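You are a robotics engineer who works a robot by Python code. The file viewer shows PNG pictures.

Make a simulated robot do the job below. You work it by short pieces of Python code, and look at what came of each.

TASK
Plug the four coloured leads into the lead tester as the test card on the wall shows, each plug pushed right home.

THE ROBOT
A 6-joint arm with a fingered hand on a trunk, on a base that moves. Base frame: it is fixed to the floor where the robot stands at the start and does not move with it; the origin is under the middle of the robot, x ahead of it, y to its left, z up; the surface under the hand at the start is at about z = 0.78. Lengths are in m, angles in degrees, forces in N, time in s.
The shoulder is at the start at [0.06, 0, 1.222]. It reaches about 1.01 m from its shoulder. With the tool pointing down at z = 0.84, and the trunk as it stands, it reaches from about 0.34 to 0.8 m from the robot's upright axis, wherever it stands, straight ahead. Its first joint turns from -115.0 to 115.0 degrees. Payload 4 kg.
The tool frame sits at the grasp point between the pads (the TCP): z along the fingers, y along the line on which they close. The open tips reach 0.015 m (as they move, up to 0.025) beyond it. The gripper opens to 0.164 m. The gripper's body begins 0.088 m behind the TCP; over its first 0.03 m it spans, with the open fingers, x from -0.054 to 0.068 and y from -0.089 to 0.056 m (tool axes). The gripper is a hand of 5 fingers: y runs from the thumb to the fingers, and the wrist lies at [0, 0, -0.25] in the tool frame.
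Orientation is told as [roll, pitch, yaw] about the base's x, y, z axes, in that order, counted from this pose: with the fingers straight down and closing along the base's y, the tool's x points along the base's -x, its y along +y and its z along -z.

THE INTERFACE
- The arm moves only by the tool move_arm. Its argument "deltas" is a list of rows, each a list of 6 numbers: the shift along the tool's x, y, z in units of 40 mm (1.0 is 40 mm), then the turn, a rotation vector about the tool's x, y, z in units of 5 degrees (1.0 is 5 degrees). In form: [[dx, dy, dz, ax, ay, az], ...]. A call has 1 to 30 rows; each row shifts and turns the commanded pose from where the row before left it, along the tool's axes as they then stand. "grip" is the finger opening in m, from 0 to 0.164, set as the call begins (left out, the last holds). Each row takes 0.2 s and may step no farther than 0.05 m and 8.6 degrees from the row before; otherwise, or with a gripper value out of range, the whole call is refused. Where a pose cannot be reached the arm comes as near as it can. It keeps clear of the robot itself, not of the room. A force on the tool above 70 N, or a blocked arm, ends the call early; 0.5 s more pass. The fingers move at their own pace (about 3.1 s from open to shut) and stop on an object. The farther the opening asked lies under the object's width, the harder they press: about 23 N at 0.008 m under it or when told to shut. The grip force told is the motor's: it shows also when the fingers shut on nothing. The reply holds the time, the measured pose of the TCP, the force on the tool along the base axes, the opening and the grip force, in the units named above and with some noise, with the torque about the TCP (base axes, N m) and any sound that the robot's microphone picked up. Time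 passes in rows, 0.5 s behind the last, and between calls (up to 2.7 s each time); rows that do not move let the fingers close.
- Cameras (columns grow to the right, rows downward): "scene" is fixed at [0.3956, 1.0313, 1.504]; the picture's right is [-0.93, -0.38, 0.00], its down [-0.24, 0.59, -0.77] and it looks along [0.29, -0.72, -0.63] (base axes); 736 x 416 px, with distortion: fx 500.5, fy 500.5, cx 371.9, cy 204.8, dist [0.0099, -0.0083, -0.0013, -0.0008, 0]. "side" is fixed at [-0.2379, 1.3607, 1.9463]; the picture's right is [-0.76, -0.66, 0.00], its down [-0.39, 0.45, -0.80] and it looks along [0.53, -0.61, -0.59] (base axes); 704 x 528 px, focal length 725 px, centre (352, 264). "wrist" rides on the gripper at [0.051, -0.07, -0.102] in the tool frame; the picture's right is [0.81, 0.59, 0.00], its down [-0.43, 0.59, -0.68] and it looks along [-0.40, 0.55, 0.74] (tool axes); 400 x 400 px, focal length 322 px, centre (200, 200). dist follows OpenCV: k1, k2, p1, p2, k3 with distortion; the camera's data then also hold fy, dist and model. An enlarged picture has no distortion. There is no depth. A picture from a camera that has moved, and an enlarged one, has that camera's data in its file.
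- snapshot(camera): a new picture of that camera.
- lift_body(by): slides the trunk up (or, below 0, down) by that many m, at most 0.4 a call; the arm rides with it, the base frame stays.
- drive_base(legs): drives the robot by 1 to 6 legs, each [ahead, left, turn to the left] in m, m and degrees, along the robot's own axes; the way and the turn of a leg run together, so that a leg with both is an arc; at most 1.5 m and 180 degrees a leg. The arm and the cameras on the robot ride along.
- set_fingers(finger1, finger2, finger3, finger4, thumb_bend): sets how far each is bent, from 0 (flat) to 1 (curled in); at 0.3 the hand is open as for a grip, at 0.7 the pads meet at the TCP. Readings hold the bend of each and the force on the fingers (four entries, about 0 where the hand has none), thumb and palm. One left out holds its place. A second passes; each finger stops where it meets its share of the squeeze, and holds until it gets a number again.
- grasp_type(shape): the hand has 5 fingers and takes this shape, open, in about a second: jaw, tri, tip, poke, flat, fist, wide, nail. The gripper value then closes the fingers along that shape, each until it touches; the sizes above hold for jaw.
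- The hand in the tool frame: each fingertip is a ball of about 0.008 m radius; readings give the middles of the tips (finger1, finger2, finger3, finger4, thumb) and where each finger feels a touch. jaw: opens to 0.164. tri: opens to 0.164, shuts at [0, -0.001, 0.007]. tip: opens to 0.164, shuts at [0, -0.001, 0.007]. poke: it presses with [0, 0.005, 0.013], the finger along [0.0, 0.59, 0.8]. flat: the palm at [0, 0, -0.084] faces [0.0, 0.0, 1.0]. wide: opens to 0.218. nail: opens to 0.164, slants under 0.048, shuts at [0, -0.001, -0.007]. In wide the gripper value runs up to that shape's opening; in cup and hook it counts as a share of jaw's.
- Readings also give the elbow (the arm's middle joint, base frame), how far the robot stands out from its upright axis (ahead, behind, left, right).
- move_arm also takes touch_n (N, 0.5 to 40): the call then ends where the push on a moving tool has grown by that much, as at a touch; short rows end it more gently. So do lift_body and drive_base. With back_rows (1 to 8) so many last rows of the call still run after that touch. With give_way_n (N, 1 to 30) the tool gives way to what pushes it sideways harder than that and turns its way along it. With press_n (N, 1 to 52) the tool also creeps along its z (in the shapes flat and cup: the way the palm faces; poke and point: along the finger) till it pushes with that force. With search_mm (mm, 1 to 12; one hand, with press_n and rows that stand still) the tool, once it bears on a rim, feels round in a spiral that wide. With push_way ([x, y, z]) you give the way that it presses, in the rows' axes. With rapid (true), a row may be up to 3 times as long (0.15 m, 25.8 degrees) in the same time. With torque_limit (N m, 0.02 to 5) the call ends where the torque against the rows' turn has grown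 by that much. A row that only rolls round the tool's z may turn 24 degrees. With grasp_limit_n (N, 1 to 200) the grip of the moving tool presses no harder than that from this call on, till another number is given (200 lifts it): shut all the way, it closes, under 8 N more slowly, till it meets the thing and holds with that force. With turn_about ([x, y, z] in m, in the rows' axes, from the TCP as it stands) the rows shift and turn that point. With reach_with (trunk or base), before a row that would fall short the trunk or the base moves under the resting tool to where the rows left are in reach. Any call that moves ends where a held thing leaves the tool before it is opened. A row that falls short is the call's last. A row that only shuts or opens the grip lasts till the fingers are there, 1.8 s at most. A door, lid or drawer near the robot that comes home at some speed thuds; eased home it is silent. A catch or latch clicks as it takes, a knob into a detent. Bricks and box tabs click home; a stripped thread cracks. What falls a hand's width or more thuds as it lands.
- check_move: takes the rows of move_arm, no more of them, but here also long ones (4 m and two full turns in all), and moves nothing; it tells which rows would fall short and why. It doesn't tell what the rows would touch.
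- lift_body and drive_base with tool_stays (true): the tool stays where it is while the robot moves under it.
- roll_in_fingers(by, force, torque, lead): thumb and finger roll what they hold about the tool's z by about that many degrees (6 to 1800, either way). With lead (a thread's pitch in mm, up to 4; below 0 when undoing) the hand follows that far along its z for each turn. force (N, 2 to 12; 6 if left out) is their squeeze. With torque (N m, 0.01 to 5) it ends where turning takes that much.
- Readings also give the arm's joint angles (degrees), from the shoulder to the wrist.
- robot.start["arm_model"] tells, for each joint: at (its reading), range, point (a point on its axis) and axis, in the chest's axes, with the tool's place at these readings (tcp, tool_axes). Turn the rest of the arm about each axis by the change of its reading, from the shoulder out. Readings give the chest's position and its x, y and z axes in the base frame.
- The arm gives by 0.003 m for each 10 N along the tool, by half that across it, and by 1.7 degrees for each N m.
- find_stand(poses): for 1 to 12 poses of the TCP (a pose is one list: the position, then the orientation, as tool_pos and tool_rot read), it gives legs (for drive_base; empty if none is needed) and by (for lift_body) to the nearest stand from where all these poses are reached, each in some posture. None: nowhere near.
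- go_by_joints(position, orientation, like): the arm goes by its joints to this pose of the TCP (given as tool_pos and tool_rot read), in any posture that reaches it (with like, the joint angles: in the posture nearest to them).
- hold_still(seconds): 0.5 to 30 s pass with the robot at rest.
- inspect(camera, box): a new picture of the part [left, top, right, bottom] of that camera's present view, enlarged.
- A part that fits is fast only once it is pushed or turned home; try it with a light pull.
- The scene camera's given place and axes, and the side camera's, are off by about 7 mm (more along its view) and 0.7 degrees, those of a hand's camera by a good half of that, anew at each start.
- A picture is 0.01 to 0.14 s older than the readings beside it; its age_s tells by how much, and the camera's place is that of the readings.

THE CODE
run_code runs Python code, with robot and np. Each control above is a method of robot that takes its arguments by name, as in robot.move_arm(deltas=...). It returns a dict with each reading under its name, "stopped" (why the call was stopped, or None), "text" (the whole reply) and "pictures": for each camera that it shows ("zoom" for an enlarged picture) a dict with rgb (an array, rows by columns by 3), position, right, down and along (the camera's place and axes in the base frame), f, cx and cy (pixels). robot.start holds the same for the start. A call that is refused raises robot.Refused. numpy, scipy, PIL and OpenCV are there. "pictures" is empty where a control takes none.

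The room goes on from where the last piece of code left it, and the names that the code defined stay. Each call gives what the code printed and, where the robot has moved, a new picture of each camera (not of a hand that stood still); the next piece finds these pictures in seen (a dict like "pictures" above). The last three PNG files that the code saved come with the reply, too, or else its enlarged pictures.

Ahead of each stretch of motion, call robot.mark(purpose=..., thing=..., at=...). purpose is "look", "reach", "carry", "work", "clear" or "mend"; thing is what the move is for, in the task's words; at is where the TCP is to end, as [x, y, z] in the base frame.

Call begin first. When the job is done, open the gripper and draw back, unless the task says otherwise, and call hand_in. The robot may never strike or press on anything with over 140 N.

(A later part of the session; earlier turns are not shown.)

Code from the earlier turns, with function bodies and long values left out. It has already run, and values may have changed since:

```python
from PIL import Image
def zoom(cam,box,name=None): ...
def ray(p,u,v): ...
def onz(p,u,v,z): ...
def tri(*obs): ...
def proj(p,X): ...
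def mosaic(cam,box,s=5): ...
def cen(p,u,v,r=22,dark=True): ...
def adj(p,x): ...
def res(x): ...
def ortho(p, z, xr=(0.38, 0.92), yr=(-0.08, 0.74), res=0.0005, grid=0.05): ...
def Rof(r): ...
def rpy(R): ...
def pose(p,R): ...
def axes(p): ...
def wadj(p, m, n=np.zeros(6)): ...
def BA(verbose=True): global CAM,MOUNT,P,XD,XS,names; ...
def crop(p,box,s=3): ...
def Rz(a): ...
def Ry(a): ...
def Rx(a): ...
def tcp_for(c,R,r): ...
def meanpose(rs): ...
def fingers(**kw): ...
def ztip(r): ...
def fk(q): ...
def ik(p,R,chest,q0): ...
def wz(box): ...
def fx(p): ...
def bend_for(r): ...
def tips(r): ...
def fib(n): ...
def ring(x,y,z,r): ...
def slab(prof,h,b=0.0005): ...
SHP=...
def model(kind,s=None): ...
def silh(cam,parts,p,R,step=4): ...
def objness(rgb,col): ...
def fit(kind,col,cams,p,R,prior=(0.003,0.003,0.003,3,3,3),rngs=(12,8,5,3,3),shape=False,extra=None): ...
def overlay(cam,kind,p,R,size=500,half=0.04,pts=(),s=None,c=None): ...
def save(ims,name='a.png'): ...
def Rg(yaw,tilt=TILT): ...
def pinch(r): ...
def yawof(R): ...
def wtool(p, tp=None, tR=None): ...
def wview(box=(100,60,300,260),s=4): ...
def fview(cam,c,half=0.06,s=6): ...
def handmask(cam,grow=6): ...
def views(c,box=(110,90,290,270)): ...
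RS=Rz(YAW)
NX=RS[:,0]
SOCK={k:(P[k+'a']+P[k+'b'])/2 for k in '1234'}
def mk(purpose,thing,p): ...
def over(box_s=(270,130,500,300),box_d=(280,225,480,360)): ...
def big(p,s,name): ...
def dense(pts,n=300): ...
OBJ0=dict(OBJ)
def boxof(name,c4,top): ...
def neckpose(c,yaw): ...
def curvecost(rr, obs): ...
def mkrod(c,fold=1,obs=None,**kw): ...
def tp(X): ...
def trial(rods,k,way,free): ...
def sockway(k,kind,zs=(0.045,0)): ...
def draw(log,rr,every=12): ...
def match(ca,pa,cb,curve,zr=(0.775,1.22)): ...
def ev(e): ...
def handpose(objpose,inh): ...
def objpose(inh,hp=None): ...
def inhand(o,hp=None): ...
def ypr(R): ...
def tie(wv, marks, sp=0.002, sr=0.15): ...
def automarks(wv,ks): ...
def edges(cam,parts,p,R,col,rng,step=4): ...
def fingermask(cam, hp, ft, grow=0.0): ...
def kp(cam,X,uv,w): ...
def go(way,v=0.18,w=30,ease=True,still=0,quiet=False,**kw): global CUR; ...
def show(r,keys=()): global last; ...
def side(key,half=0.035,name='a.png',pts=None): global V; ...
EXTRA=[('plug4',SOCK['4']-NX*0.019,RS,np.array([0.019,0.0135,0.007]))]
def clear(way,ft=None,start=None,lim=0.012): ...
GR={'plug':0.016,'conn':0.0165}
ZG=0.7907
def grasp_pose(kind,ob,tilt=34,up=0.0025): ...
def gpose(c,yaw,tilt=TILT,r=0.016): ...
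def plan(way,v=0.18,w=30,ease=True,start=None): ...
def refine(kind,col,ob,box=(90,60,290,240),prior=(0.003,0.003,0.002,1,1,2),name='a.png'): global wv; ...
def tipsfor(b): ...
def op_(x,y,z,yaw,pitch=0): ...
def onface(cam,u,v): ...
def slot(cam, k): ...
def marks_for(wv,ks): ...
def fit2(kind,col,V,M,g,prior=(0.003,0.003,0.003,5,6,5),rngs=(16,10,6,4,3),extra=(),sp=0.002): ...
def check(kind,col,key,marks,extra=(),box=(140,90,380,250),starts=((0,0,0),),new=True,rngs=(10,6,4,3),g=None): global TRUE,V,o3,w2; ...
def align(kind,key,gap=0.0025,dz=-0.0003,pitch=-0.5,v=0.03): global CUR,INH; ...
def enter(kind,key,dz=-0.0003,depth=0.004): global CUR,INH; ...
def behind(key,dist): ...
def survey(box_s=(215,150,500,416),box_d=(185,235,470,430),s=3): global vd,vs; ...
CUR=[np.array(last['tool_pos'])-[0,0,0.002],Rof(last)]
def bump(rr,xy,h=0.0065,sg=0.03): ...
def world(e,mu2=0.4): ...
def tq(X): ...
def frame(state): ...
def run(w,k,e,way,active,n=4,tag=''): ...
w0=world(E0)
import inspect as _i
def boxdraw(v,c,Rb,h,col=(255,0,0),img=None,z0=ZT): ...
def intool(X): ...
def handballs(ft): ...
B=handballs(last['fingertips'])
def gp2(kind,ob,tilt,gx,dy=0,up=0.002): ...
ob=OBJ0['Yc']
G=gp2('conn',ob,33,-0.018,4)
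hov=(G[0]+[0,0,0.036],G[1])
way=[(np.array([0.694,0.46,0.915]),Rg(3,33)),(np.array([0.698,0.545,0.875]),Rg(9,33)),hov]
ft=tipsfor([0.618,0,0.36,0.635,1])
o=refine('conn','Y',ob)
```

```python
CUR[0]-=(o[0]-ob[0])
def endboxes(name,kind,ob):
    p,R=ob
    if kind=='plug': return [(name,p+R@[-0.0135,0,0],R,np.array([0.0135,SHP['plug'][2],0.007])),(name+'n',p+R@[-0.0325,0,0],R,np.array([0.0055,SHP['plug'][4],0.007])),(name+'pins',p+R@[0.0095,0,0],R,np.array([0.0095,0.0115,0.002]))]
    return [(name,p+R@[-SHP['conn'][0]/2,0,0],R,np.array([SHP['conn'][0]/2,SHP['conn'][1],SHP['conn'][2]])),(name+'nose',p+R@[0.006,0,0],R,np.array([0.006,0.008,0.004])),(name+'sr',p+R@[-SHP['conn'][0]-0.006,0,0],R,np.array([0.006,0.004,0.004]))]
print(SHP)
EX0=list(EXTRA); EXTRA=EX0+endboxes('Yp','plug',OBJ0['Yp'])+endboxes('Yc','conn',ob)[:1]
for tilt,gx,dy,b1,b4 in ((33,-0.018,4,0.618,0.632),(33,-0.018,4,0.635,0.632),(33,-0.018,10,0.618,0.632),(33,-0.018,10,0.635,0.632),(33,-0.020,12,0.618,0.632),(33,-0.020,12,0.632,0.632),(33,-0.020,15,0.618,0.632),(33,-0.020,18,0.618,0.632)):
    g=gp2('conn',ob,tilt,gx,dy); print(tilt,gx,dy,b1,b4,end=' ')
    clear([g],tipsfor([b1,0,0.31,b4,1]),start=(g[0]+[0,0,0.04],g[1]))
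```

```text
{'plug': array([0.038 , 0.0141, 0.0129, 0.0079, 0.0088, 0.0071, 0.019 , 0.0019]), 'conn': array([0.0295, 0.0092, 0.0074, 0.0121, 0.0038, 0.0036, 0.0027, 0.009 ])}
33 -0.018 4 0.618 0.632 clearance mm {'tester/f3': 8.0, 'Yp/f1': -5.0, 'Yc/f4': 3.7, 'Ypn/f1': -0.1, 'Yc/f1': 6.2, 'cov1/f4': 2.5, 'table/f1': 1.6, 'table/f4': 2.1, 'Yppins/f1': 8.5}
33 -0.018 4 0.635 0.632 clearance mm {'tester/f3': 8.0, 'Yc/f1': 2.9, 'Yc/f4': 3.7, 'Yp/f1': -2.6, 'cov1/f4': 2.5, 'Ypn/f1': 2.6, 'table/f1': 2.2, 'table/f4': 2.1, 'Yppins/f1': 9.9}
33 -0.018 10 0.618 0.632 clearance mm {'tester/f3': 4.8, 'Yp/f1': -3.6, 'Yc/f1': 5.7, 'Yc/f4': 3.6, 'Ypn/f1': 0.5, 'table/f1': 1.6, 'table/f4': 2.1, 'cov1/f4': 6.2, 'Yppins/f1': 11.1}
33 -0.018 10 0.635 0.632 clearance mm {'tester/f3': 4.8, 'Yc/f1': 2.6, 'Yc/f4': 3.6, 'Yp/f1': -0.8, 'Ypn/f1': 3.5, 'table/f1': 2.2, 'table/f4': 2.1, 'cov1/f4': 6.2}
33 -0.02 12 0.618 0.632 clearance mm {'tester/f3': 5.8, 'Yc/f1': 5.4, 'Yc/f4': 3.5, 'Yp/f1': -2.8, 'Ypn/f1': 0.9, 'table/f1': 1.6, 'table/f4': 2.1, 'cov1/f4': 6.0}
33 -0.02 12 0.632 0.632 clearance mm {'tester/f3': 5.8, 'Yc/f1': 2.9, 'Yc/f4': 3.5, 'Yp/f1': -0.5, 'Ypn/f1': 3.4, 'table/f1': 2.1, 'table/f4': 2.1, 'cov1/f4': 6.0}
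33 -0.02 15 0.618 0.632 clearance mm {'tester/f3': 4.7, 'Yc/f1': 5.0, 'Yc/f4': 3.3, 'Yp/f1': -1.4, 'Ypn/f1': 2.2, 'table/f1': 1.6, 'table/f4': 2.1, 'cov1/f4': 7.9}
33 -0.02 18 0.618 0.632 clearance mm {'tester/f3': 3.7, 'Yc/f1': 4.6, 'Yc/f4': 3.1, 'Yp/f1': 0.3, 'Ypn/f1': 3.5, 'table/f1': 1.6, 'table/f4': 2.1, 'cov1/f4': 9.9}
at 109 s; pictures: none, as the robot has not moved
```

```python
G=gp2('conn',ob,33.5,-0.0205,13)
fingers(finger1=0.634)
way=[(G[0]+[0,0,0.016],G[1]),G]
clear(way)
mk('reach','yellow lead connector',G[0])
go(way,v=0.045,w=15)
wv=handmask(wview((90,60,330,280))); wv['k']=1.5
o=fit('conn','Y',[wv],*ob,prior=(0.003,0.003,0.002,1,1,2),rngs=(12,8,5,3)); print((o[0]-ob[0])*1000)
save([overlay(wv,'conn',*o,size=700,half=0.045)])
Image.fromarray(fview('scene',ob[0],0.05)['rgb']).save('b.png')
```

```text
time 110.0 | tool_pos [0.7031, 0.5711, 0.8401] | contact_force [-0.3, -0.4, 0.0] | opening 0.0479 | gripper_force 0.0 | bend [0.63, 0.02, 0.36, 0.63, 1.0] | finger forces [0.0, 0.0, 0.0, 0.1, 0.0, 0.0] | fingertips [[0.021, -0.0078, 0.0065], [0.0693, 0.0952, -0.0112], [-0.045, 0.063, 0.0075], [-0.0209, -0.0077, 0.0068], [0.0006, 0.0276, -0.0417]] | stopped None | *mean force [-0.14, -0.04, 0.15]
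clearance mm {'Yc/f1': 3.1, 'Yc/f4': 3.8, 'Yp/f1': -0.2, 'Ypn/f1': 3.6, 'table/f1': 2.4, 'table/f4': 2.2, 'cov1/f4': 5.9}
time 111.9 | tool_pos [0.7011, 0.5693, 0.8022] | contact_force [0.5, -0.7, -0.8] | finger forces [0.0, 0.1, 0.1, 0.1, 0.0, 0.1] | joint angles [-24.3, 24.6, 0.0, 115.6, -20.1, 6.6, 23.8] | stopped None
rows 7 err mm [ 1.  -1.3  2.8] deg [0.19 0.07 0.13] pinch tips [0.021, -0.0078, 0.0065] [-0.0209, -0.0077, 0.0068]
cam-based tool pos [0.7016 0.5678 0.8028] reading [0.7011, 0.5693, 0.8022] CUR [0.7001 0.5706 0.7994]
conn Y p [0.7205 0.5734 0.7852] ypr [6.33 0.34 0.27] n [117] med 0.36
[ 0.4363  0.651  -0.7772]
at 112 s; pictures: scene, wrist, side, a.png, b.png
```

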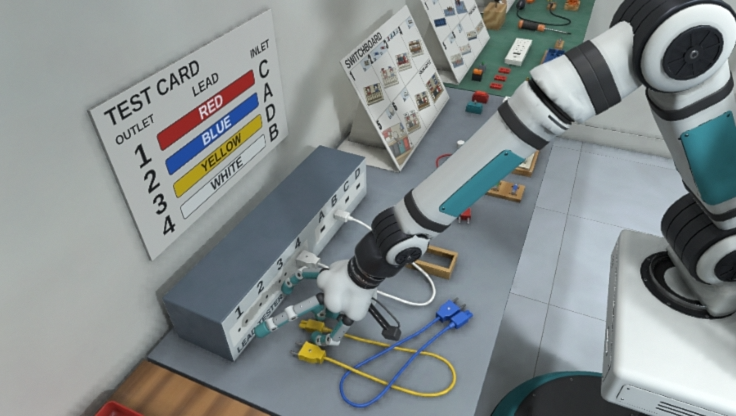

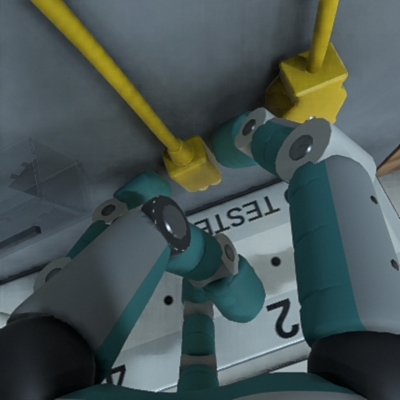

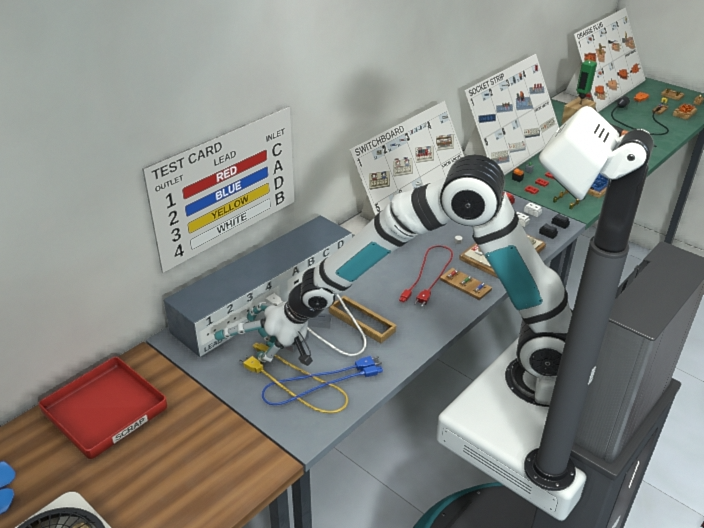

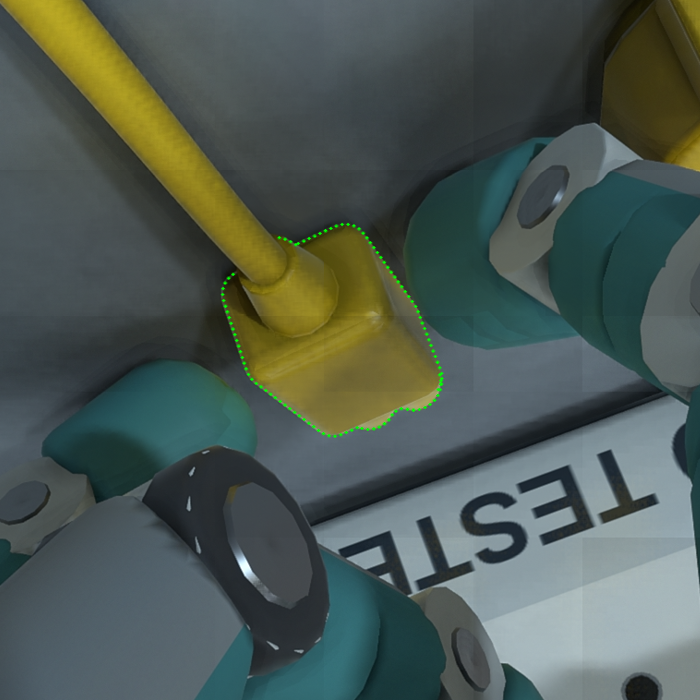

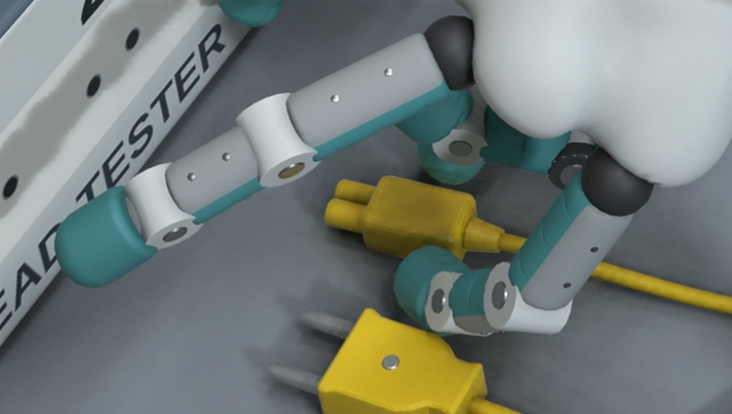

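```python
CUR[0]-=(o[0]-ob[0])
go([(G[0]+[0,0,-0.0003],G[1])],v=0.02,quiet=True)
fingers(finger1=0.695,finger4=0.695)
wv=handmask(wview((90,60,330,280))); wv['k']=1.5
o=fit('conn','Y',[wv],*ob,prior=(0.003,0.003,0.002,3,3,10),rngs=(20,12,8,5,3)); print((o[0]-ob[0])*1000)
save([overlay(wv,'conn',*o,size=700,half=0.045)])
Image.fromarray(fview('scene',ob[0],0.05)['rgb']).save('b.png')
```

```text
time 113.0 | tool_pos [0.703, 0.5717, 0.8012] | contact_force [1.0, 0.0, 0.2] | finger forces [0.0, 0.1, 0.0, 0.0, 0.0, 0.0] | joint angles [-24.4, 25.0, 0.0, 115.4, -20.8, 6.5, 24.6] | stopped None
rows 3 err mm [2.9 1.1 2.1] deg [0.09 0.03 0.03] pinch tips [0.021, -0.0078, 0.0065] [-0.0209, -0.0077, 0.0068]
time 114.2 | tool_pos [0.7019, 0.5696, 0.8017] | contact_force [-0.5, -1.0, 3.7] | opening 0.0462 | gripper_force 4.5 | bend [0.64, 0.02, 0.36, 0.64, 1.0] | finger forces [4.6, 0.0, 0.0, 5.1, 0.0, 0.1] | fingertips [[0.0169, -0.0053, 0.0108], [0.0693, 0.0952, -0.0112], [-0.045, 0.063, 0.0075], [-0.0156, -0.0042, 0.01], [0.0002, 0.0283, -0.0408]] | stopped None | *mean force [-0.91, -0.38, 1.21] | *touch [[0.0097, -0.0055, 0.009], None, None, [-0.0105, -0.004, 0.0119], None]
cam-based tool pos [0.701  0.5684 0.8018] reading [0.7019, 0.5696, 0.8017] CUR [0.7001 0.5706 0.7991]
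conn Y p [0.7218 0.574  0.7852] ypr [ 7.82  0.4  -0.04] n [84] med 0.34
[ 1.7728  1.2279 -0.7688]
at 114 s; pictures: scene, wrist, side, a.png, b.png
```

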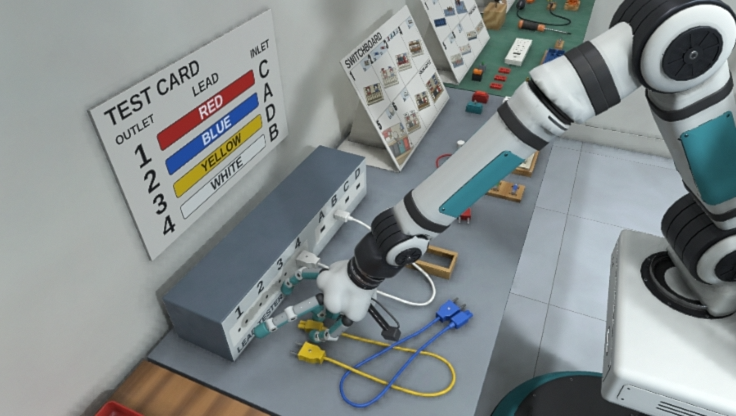

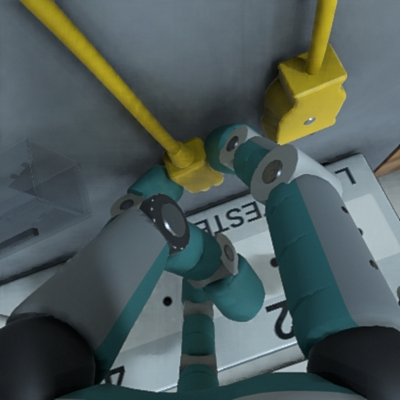

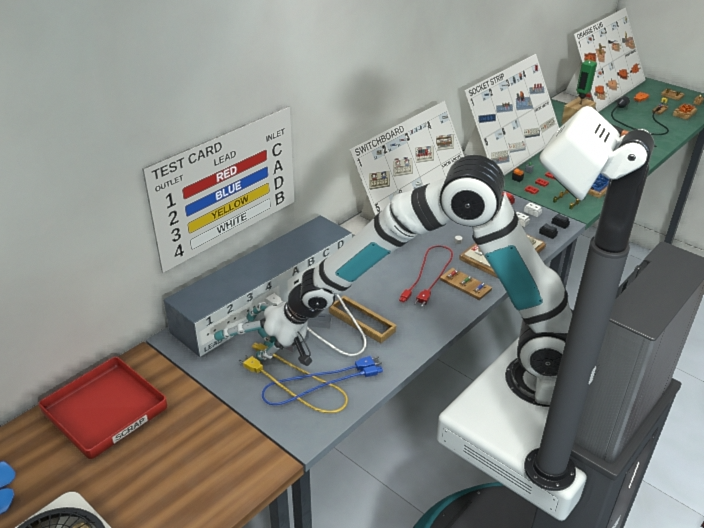

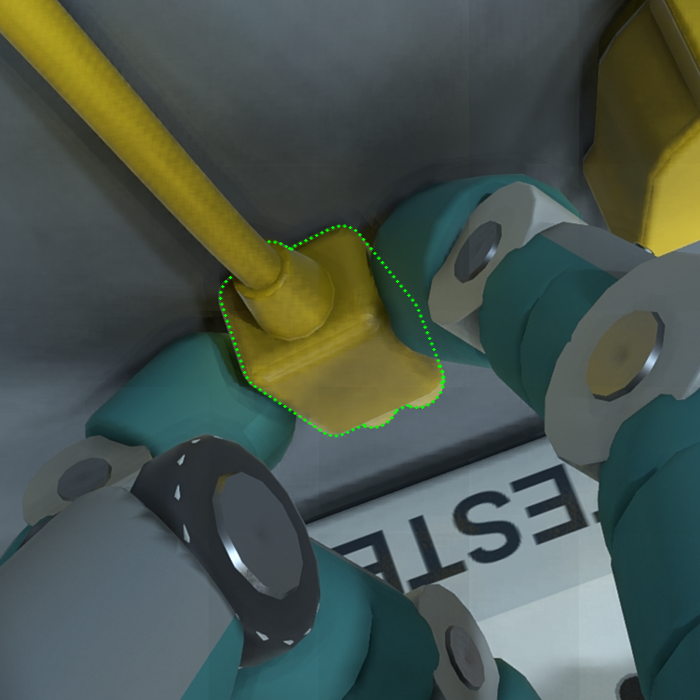

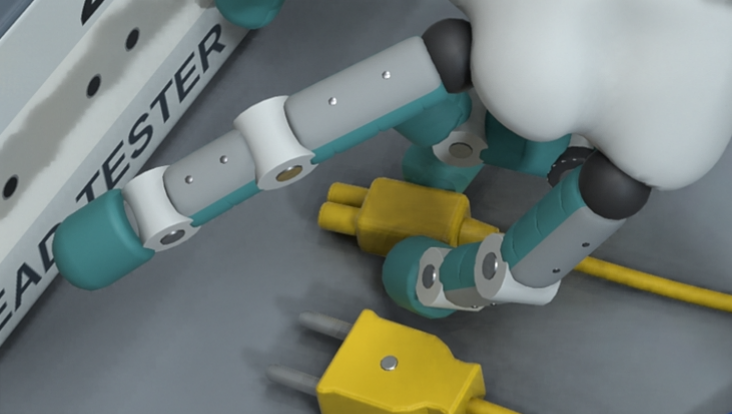

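```python
INH=inhand(o); EXTRA=EX0
pD=[op_(0.716,0.573,0.82,6),op_(0.70,0.50,0.89,-15),op_(0.68,0.34,0.925,-35),op_(0.69,0.22,0.96,-30),op_(0.73,0.22,0.90,-8)]
way=[handpose(q,INH) for q in pD]
clear(way[:3])
print(robot.check_move(deltas=plan(way,0.15))['text'].split('\n')[0])
mk('carry','yellow lead connector to inlet D',handpose((SOCK['D']-NX*0.025,RS),INH)[0])
go(way[:3],v=0.12,w=25)
survey(s=3)
```

```text
clearance mm {'table/f1': 3.6, 'table/f4': 4.5, 'cov1/f4': 8.6}
every row is in reach
time 117.6 | tool_pos [0.6626, 0.3507, 0.9386] | contact_force [-0.6, 0.0, -0.2] | finger forces [3.5, 0.0, 0.1, 3.5, 0.0, 0.0] | joint angles [-11.0, 1.2, 0.0, 123.4, -36.5, 31.5, 61.7] | stopped None | *touch [[0.0083, -0.0067, 0.0095], None, None, [-0.0089, -0.005, 0.0095], None]
rows 15 err mm [ 1.  -1.6 -0.1] deg [ 0.04 -0.02  0.05] pinch tips [0.0157, -0.0062, 0.0096] [-0.015, -0.0048, 0.0105]
at 122 s; pictures: scene, wrist, side, a.png, b.png
```

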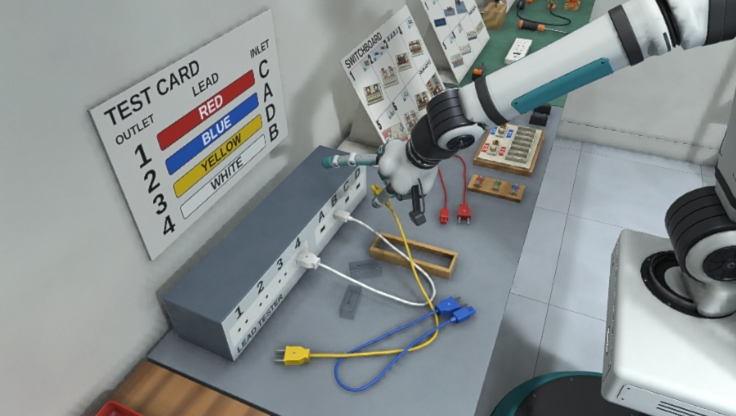

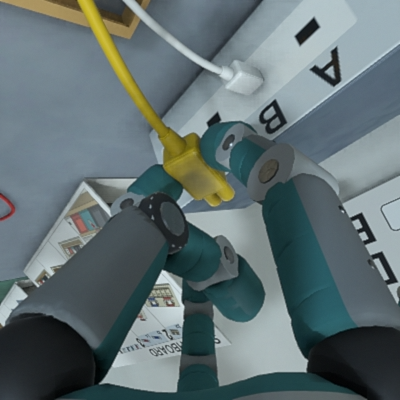

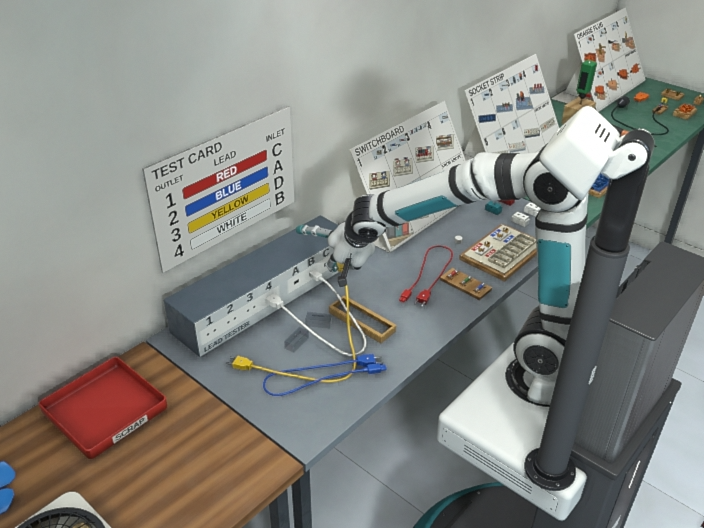

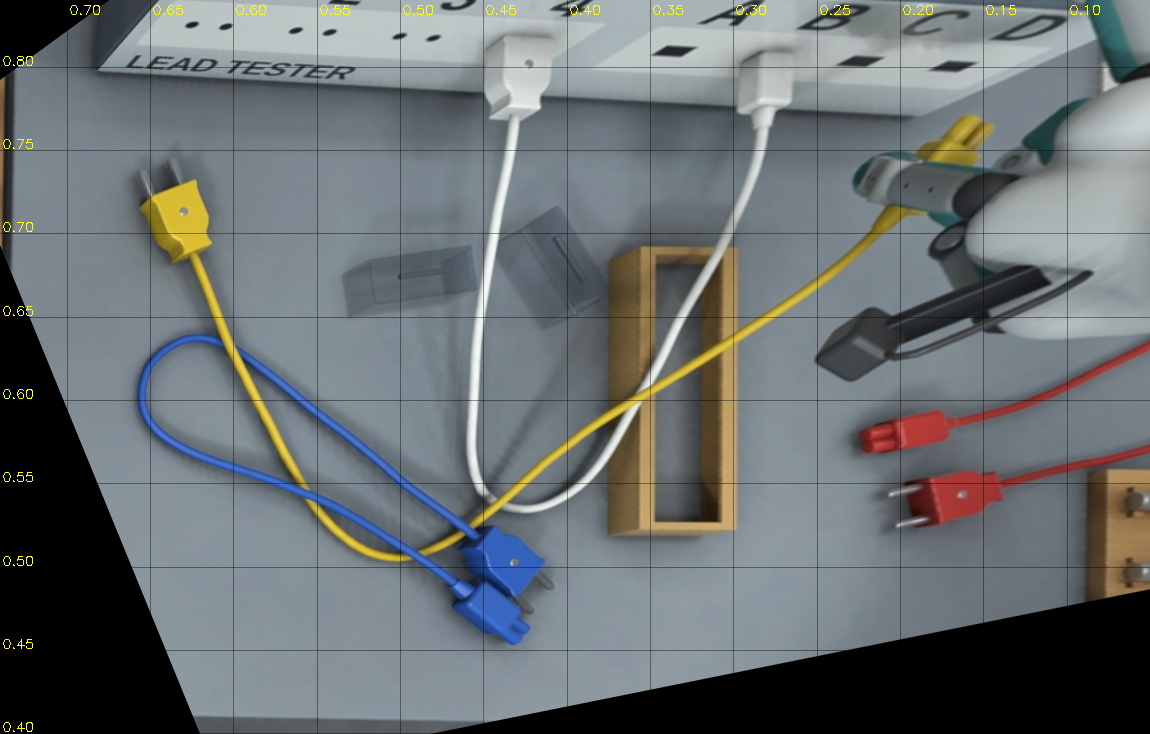

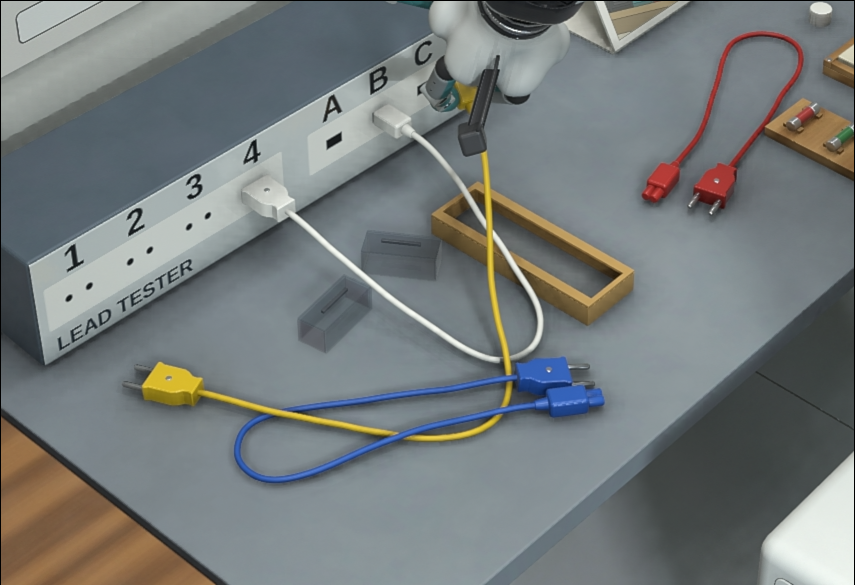

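```python
wv=handmask(wview((120,90,300,250))); wv['k']=1.5
g=objpose(INH)
best=None
for pi in (0,-8,-16):
    R=g[1]@Ry(pi); c=g[0]+g[1]@[-0.02,0,0]
    o=fit('conn','Y',[wv],c-R@[-0.02,0,0],R,prior=(0.002,0.002,0.002,10,10,10),rngs=(20,12,8,5,3))
    print(ypr(g[1].T@o[1]))
save([overlay(wv,'conn',*o,size=700,half=0.045)])
w1,im1=run(w0,'Y','conn',pD[:3],'YB',n=2,tag='first')
w2_,im2=run(w1,'Y','conn',pD[3:]+sockway('D','conn',(0,)),'YB',n=3,tag='rest')
Image.fromarray(im1).save('b.png');Image.fromarray(im2).save('c.png')
```

```text
cam-based tool pos [0.6613 0.3509 0.9408] reading [0.6626, 0.3507, 0.9386] CUR [0.662  0.3517 0.9387]
conn Y p [0.6804 0.3388 0.9271] ypr [-33.9  -12.68   1.45] n [67] med 0.79
[  1.1 -12.7   1.4]
conn Y p [0.6804 0.3399 0.9288] ypr [-31.81 -16.54   0.73] n [74] med 0.51
[  3.2 -16.5   0.7]
conn Y p [0.6808 0.3411 0.9315] ypr [-27.57 -25.42   1.95] n [107] med 0.45
[  7.4 -25.4   1.9]
first 12s {}
    Y plug [0.721 0.635 0.786] [24.7  0.5 -1.3]
    B plug [0.481 0.429 0.786] [-121.3    5.4   -0.5]
    B conn [0.463 0.441 0.786] [-126.7    1.7    0.6]
rest 10s {'frame': (0.006, 0)}
    Y plug [0.712 0.625 0.786] [54.6  1.2  0. ]
    B plug [0.492 0.411 0.786] [-140.5    1.1   -0.1]
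    B conn [0.453 0.444 0.787] [-145.4   -2.2   -0.5]
at 122 s; pictures: a.png, b.png, c.png
```

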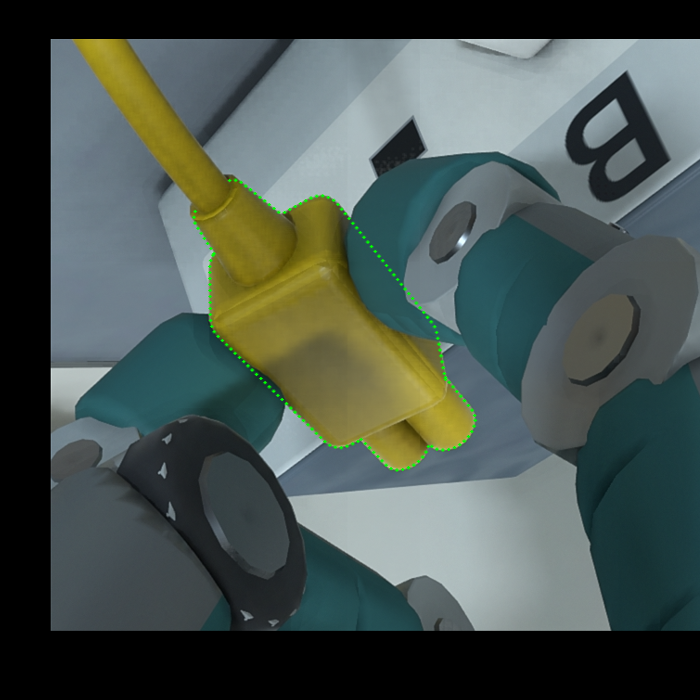

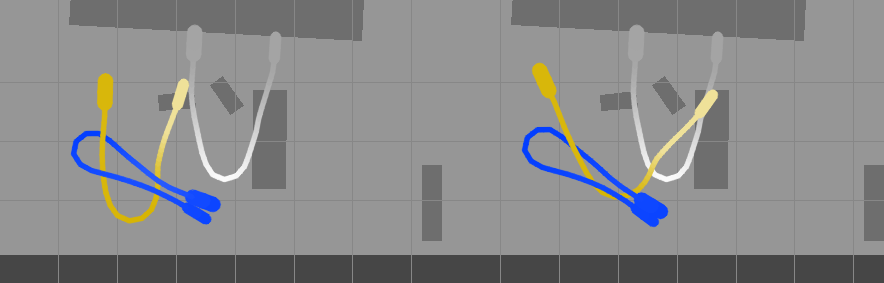

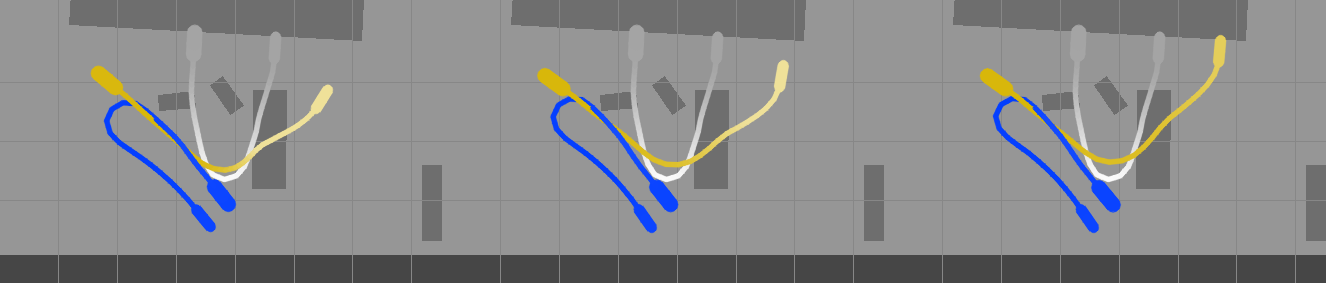

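```python
V=[wv,handmask(fview('scene',o[0],0.04)),handmask(fview('side',o[0],0.04))]
for c_ in V[1:]: c_['mask']|=fingermask(c_,CUR,last['fingertips'])
oo=o
for _ in range(2): oo=fit('conn','Y',[wv],*oo,prior=(0.002,0.002,0.002,10,10,10),rngs=(8,5,3))
ft=np.array(last['fingertips']); pc=(ft[0]+ft[3])/2
I2=inhand(oo); print('pinch in conn frame now',np.round(I2[1].T@(pc-I2[0])*1000,1),'at grasp',np.round(INH[1].T@(np.array([0.0006,-0.0048,0.0104])-INH[0])*1000,1))
print('tips in conn frame',[np.round(I2[1].T@(ft[i]-I2[0])*1000,1) for i in(0,3)])
save([overlay(c_,'conn',*oo,size=500,half=0.04) for c_ in V])
pE=[op_(0.69,0.22,0.945,-30,-25),op_(0.685,0.205,0.86,-28,-20),op_(0.685,0.205,0.787,-25,0)]
w2_,im2=run(w1,'Y','conn',pE,'YB',n=3,tag='to table')
w3_,im3=run(w2_,'Y','conn',[op_(0.69,0.21,0.835,-18),op_(0.748,0.229,0.834,-3)]+sockway('D','conn',(0,))[-1:],'YB',n=3,tag='to D')
Image.fromarray(np.concatenate([im2,im3],0)).save('b.png')
```

```text
conn Y p [0.6808 0.3412 0.9315] ypr [-27.52 -25.45   2.15] n [107] med 0.39
conn Y p [0.6807 0.3412 0.9315] ypr [-27.52 -25.44   2.18] n [107] med 0.39
pinch in conn frame now [-20.3   1.2   4.9] at grasp [-20.5   0.5   2.4]
tips in conn frame [array([-22.1,  16.5,   5.1]), array([-18.5, -14. ,   4.6])]
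to table 11s {'frame': (0.05, 38)}
    Y plug [0.714 0.624 0.786] [55.9  0.8 -1.3]
    B plug [0.495 0.393 0.786] [-131.6    1.8   -0.1]
    B conn [0.452 0.441 0.787] [-144.5   -2.    -0.2]
to D 5s {'frame': (0.096, 36)}
    Y plug [0.707 0.606 0.786] [47.5  1.1 -0.5]
    B plug [0.494 0.392 0.786] [-131.9    1.4   -0.1]
    B conn [0.451 0.441 0.787] [-144.8   -2.    -0.4]
at 122 s; pictures: a.png, b.png
```

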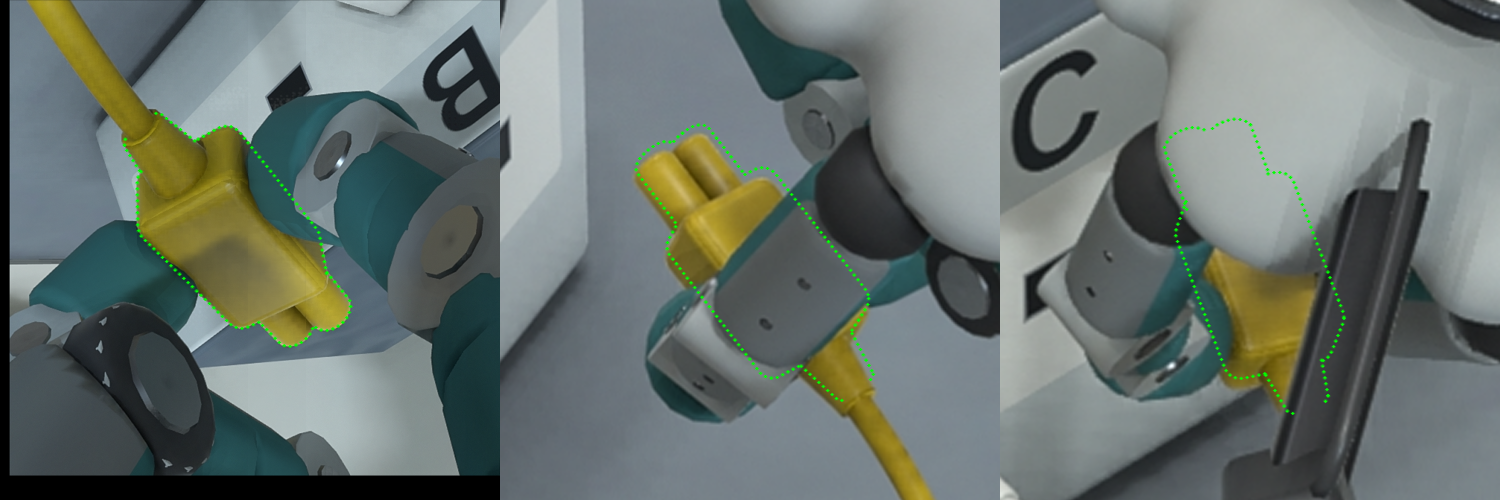

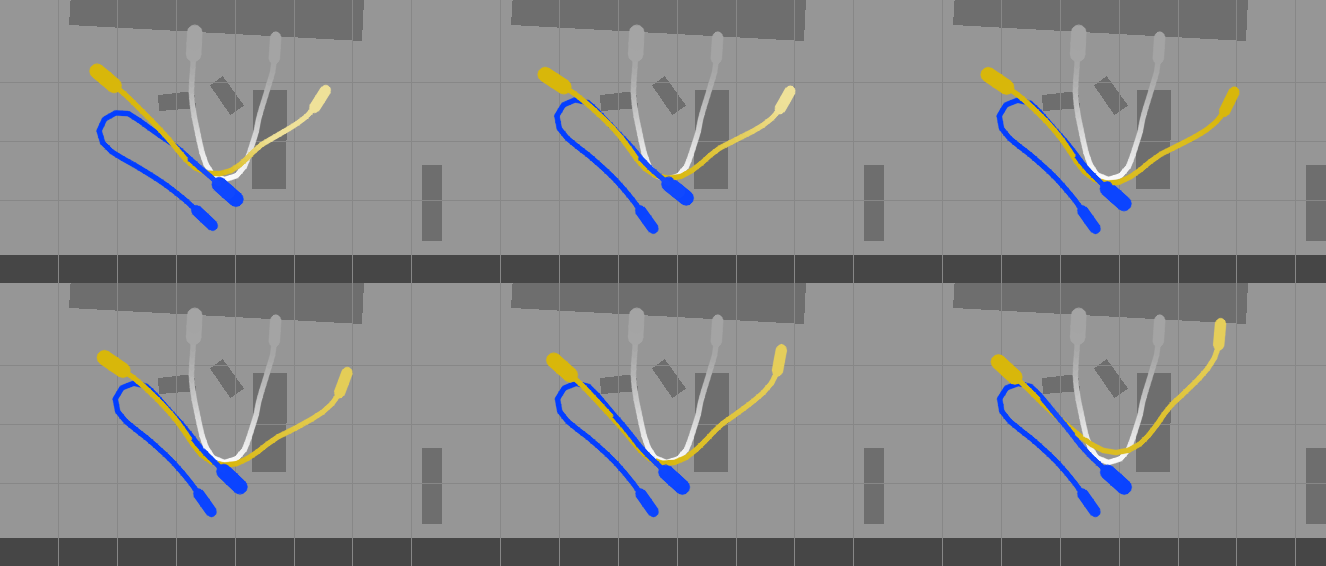

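```python
ims=[];RES={}
for nm,pE in (('low',[op_(0.685,0.26,0.92,-32,-25),op_(0.68,0.185,0.87,-32,-20),op_(0.68,0.175,0.787,-30,0)]),
              ('mid',[op_(0.70,0.27,0.95,-32,-30),op_(0.695,0.185,0.93,-32,-28),op_(0.68,0.172,0.85,-30,-15),op_(0.68,0.172,0.787,-30,0)])):
    wa,im2=run(w1,'Y','conn',pE,'YB',n=2,tag=nm+' to table')
    wb,im3=run(wa,'Y','conn',[op_(0.685,0.18,0.84,-25),op_(0.72,0.215,0.845,-10),op_(0.748,0.229,0.834,-3)]+sockway('D','conn',(0,))[-1:],'YB',n=2,tag='to D')
    ims.append(np.concatenate([im2,im3],1)); RES[nm]=(wa,wb)
Image.fromarray(np.concatenate(ims,0)).save('b.png')
```

```text
low to table 10s {'frame': (0.124, 34)}
    Y plug [0.711 0.621 0.786] [54.8  0.3 -0.6]
    B plug [0.502 0.379 0.786] [-128.9    8.8   -1.1]
    B conn [0.448 0.436 0.787] [-141.5   -1.9   -0.2]
to D 6s {'frame': (0.089, 52)}
    Y plug [0.708 0.615 0.786] [53.4  1.1 -0.4]
    B plug [0.502 0.378 0.785] [-135.    10.5   -1.4]
    B conn [0.446 0.436 0.787] [-144.3   -1.8   -0.2]
mid to table 12s {'frame': (0.044, 38), 'cov1': (0.059, 51)}
    Y plug [0.712 0.619 0.786] [56.3  1.1 -0.4]
    B plug [0.505 0.386 0.786] [-131.4   11.1   -0.7]
    B conn [0.452 0.442 0.787] [-146.6   -1.9   -0.2]
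to D 7s {'frame': (0.046, 32), 'cov1': (0.034, 46)}
    Y plug [0.711 0.616 0.786] [53.7  1.2 -0.3]
    B plug [0.505 0.386 0.785] [-135.4   10.9   -1.3]
    B conn [0.451 0.442 0.787] [-146.6   -2.    -0.2]
at 122 s; pictures: b.png
```

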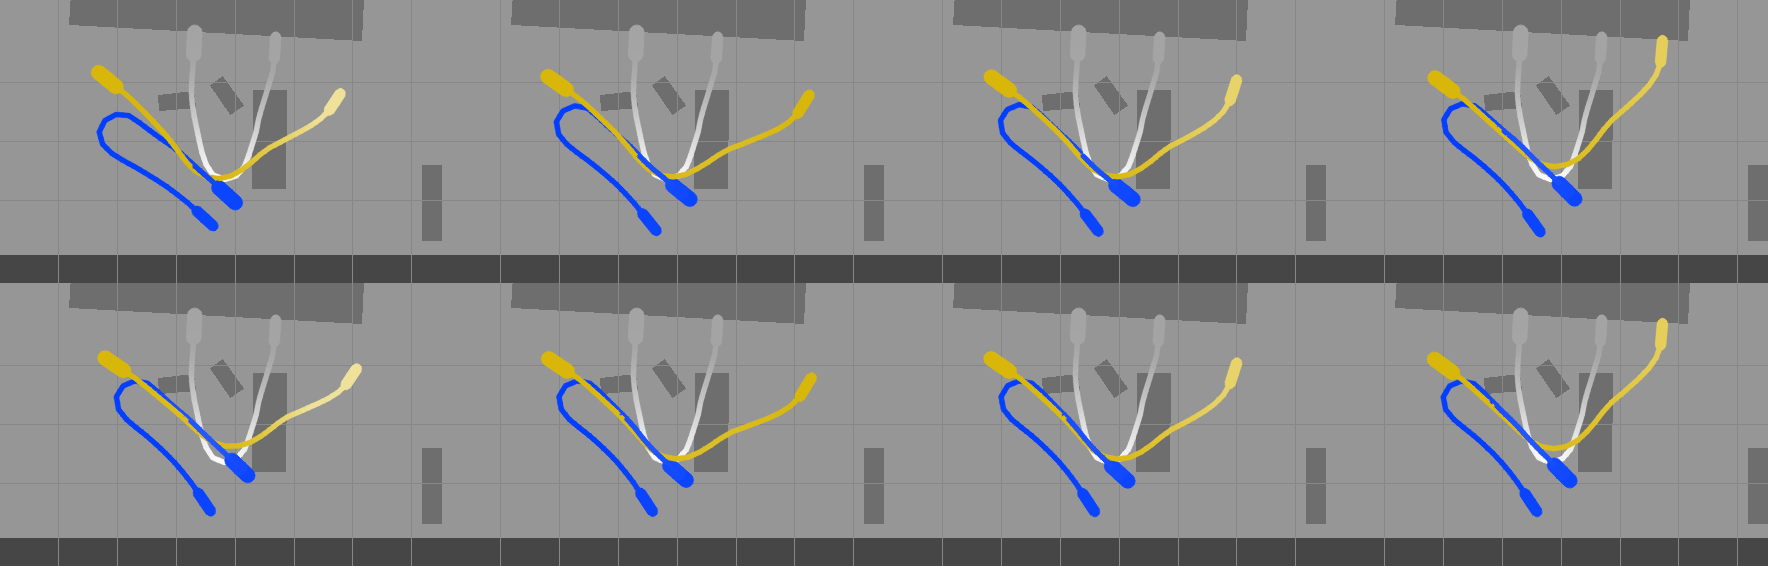

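```python
ims=[]
for nm,pE in (('a',[op_(0.695,0.25,0.94,-32,-28),op_(0.69,0.222,0.87,-30,-20),op_(0.685,0.222,0.787,-28,0)]),
              ('b',[op_(0.69,0.27,0.91,-32,-25),op_(0.685,0.228,0.85,-30,-15),op_(0.685,0.225,0.787,-28,0)])):
    wa,im2=run(w1,'Y','conn',pE,'YB',n=2,tag=nm+' to table')
    wb,im3=run(wa,'Y','conn',[op_(0.69,0.225,0.835,-25),op_(0.72,0.228,0.85,-12),op_(0.748,0.229,0.834,-3)]+sockway('D','conn',(0,))[-1:],'YB',n=2,tag='to D')
    ims.append(np.concatenate([im2,im3],1)); RES[nm]=(wa,wb)
Image.fromarray(np.concatenate(ims,0)).save('b.png')
```

```text
a to table 8s {'frame': (0.044, 18)}
    Y plug [0.72  0.635 0.786] [50.7 -0.  -0.5]
    B plug [0.498 0.404 0.786] [-126.9    0.7    0. ]
    B conn [0.456 0.439 0.787] [-134.6   -2.    -0.2]
to D 5s {'frame': (0.083, 40)}
    Y plug [0.712 0.622 0.786] [54.3  1.1 -0.2]
    B plug [0.516 0.378 0.785] [-129.7   12.3   -0.9]
    B conn [0.449 0.438 0.787] [-143.7   -1.9   -0.1]
b to table 7s {'frame': (0.076, 17)}
    Y plug [0.72  0.637 0.786] [46.9  0.1 -0.3]
    B plug [0.492 0.412 0.786] [-128.9    0.7   -0.2]
    B conn [0.46  0.438 0.787] [-126.6   -1.9   -0.1]
to D 6s {'frame': (0.097, 34)}
    Y plug [0.711 0.622 0.786] [54.6  1.2 -0.3]
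    B plug [0.515 0.378 0.785] [-131.    11.8   -0.8]
    B conn [0.447 0.435 0.787] [-142.9   -1.9   -0.2]
at 122 s; pictures: b.png
```

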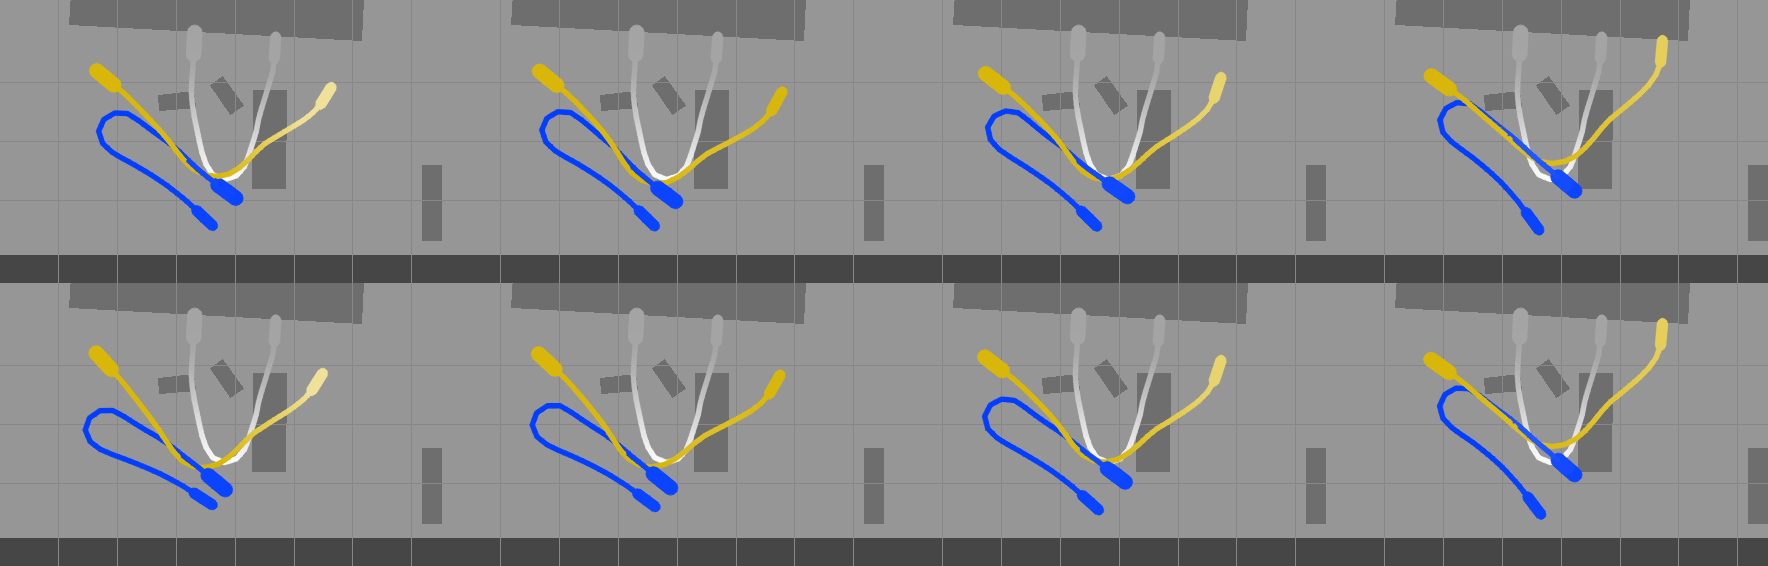

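```python
def pinchpose(c,yaw,tilt,pcv=None):
    R=Rg(yaw,tilt); pcv=np.array([0.0003,-0.0055,0.010]) if pcv is None else pcv
    return (np.array(c)-R@pcv,R)
way=[pinchpose((0.674,0.262,0.945),-27,40),pinchpose((0.673,0.228,0.935),-25,40),pinchpose((0.665,0.215,0.86),-23,37),pinchpose((0.662,0.2136,0.805),-21,37)]
clear(way+[pinchpose((0.662,0.2136,0.7893),-21,37)])
mk('mend','yellow lead connector: level it in the pinch on the table',pinchpose((0.662,0.2136,0.7893),-21,37)[0])
go(way,v=0.13,w=25)
```

```text
clearance mm {'table/f1': 2.1, 'table/f4': 1.6}
time 124.7 | tool_pos [0.663, 0.2146, 0.817] | contact_force [0.5, 0.1, 0.9] | finger forces [3.8, 0.0, 0.0, 3.8, 0.0, 0.0] | joint angles [8.9, 13.9, 0.0, 131.3, -102.6, 7.2, 112.3] | stopped None | *touch [[0.0088, -0.0074, 0.0098], None, None, [-0.0104, -0.0048, 0.0099], None]
rows 12 err mm [2.6 0.7 0.7] deg [-0.04 -0.09 -0.  ] pinch tips [0.0157, -0.0062, 0.0096] [-0.015, -0.0048, 0.0105]
at 125 s; pictures: scene, wrist, side
```

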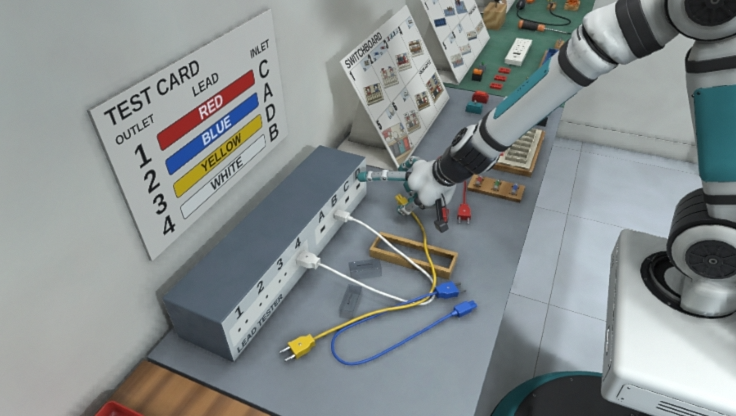

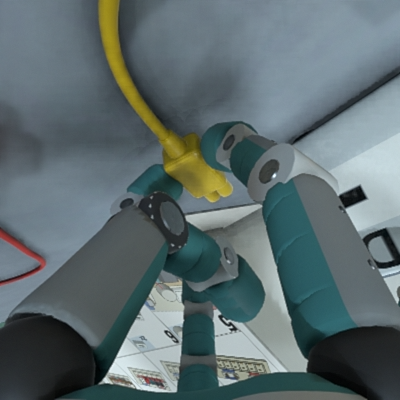

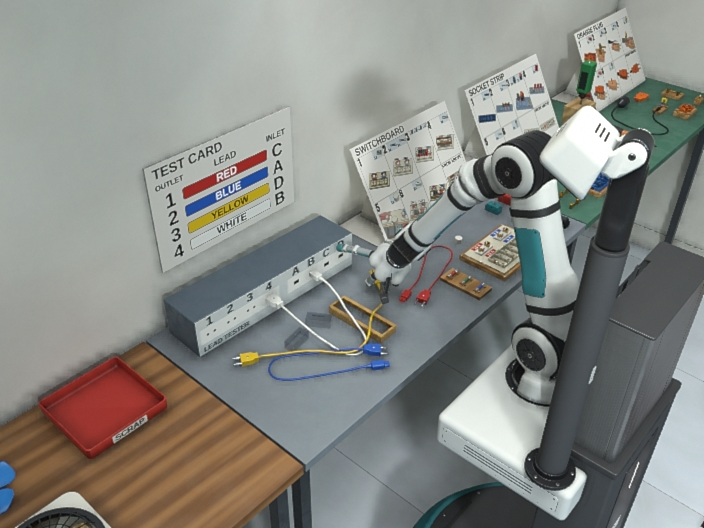

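```python
go([pinchpose((0.662,0.2136,0.7893),-21,37)],v=0.025,quiet=True,touch_n=6)
g=op_(0.680,0.205,0.787,-25)
wv=handmask(wview((120,90,300,250))); wv['k']=1.5
for pi in (0,-6):
    R=g[1]@Ry(pi); c=g[0]+g[1]@[-0.02,0,0]
    o=fit('conn','Y',[wv],c-R@[-0.02,0,0],R,prior=(0.003,0.003,0.003,10,10,10),rngs=(20,12,8,5,3))
sv=fview('scene',o[0],0.04)
save([overlay(wv,'conn',*o,size=700,half=0.045),overlay(sv,'conn',*o,size=700,half=0.045)])
ft=np.array(last['fingertips']); I2=inhand(o); print('tips in conn frame',[np.round(I2[1].T@(ft[i]-I2[0])*1000,1) for i in(0,3)])
```

```text
time 126.5 | tool_pos [0.6617, 0.2133, 0.8011] | contact_force [0.5, -0.1, 2.6] | finger forces [3.6, 0.0, 0.0, 3.6, 0.0, 0.0] | joint angles [9.1, 15.9, 0.0, 131.5, -119.7, 8.0, 129.5] | stopped None | *touch [[0.0099, -0.0055, 0.0086], None, None, [-0.0089, -0.004, 0.01], None]
rows 6 err mm [ 1.3 -0.6  0.5] deg [ 0.09 -0.04 -0.1 ] pinch tips [0.0124, -0.0051, 0.0105] [-0.0131, -0.0051, 0.0108]
cam-based tool pos [0.6605 0.2131 0.8014] reading [0.6617, 0.2133, 0.8011] CUR [0.6604 0.2139 0.8006]
conn Y p [0.6805 0.2035 0.7869] ypr [-28.01   0.26   1.1 ] n [55] med 0.29
conn Y p [0.6804 0.2037 0.787 ] ypr [-27.89   0.29   1.36] n [56] med 0.38
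tips in conn frame [array([-21.7,  12.3,   1.8]), array([-18.5, -13. ,   2.2])]
at 127 s; pictures: scene, wrist, side, a.png
```

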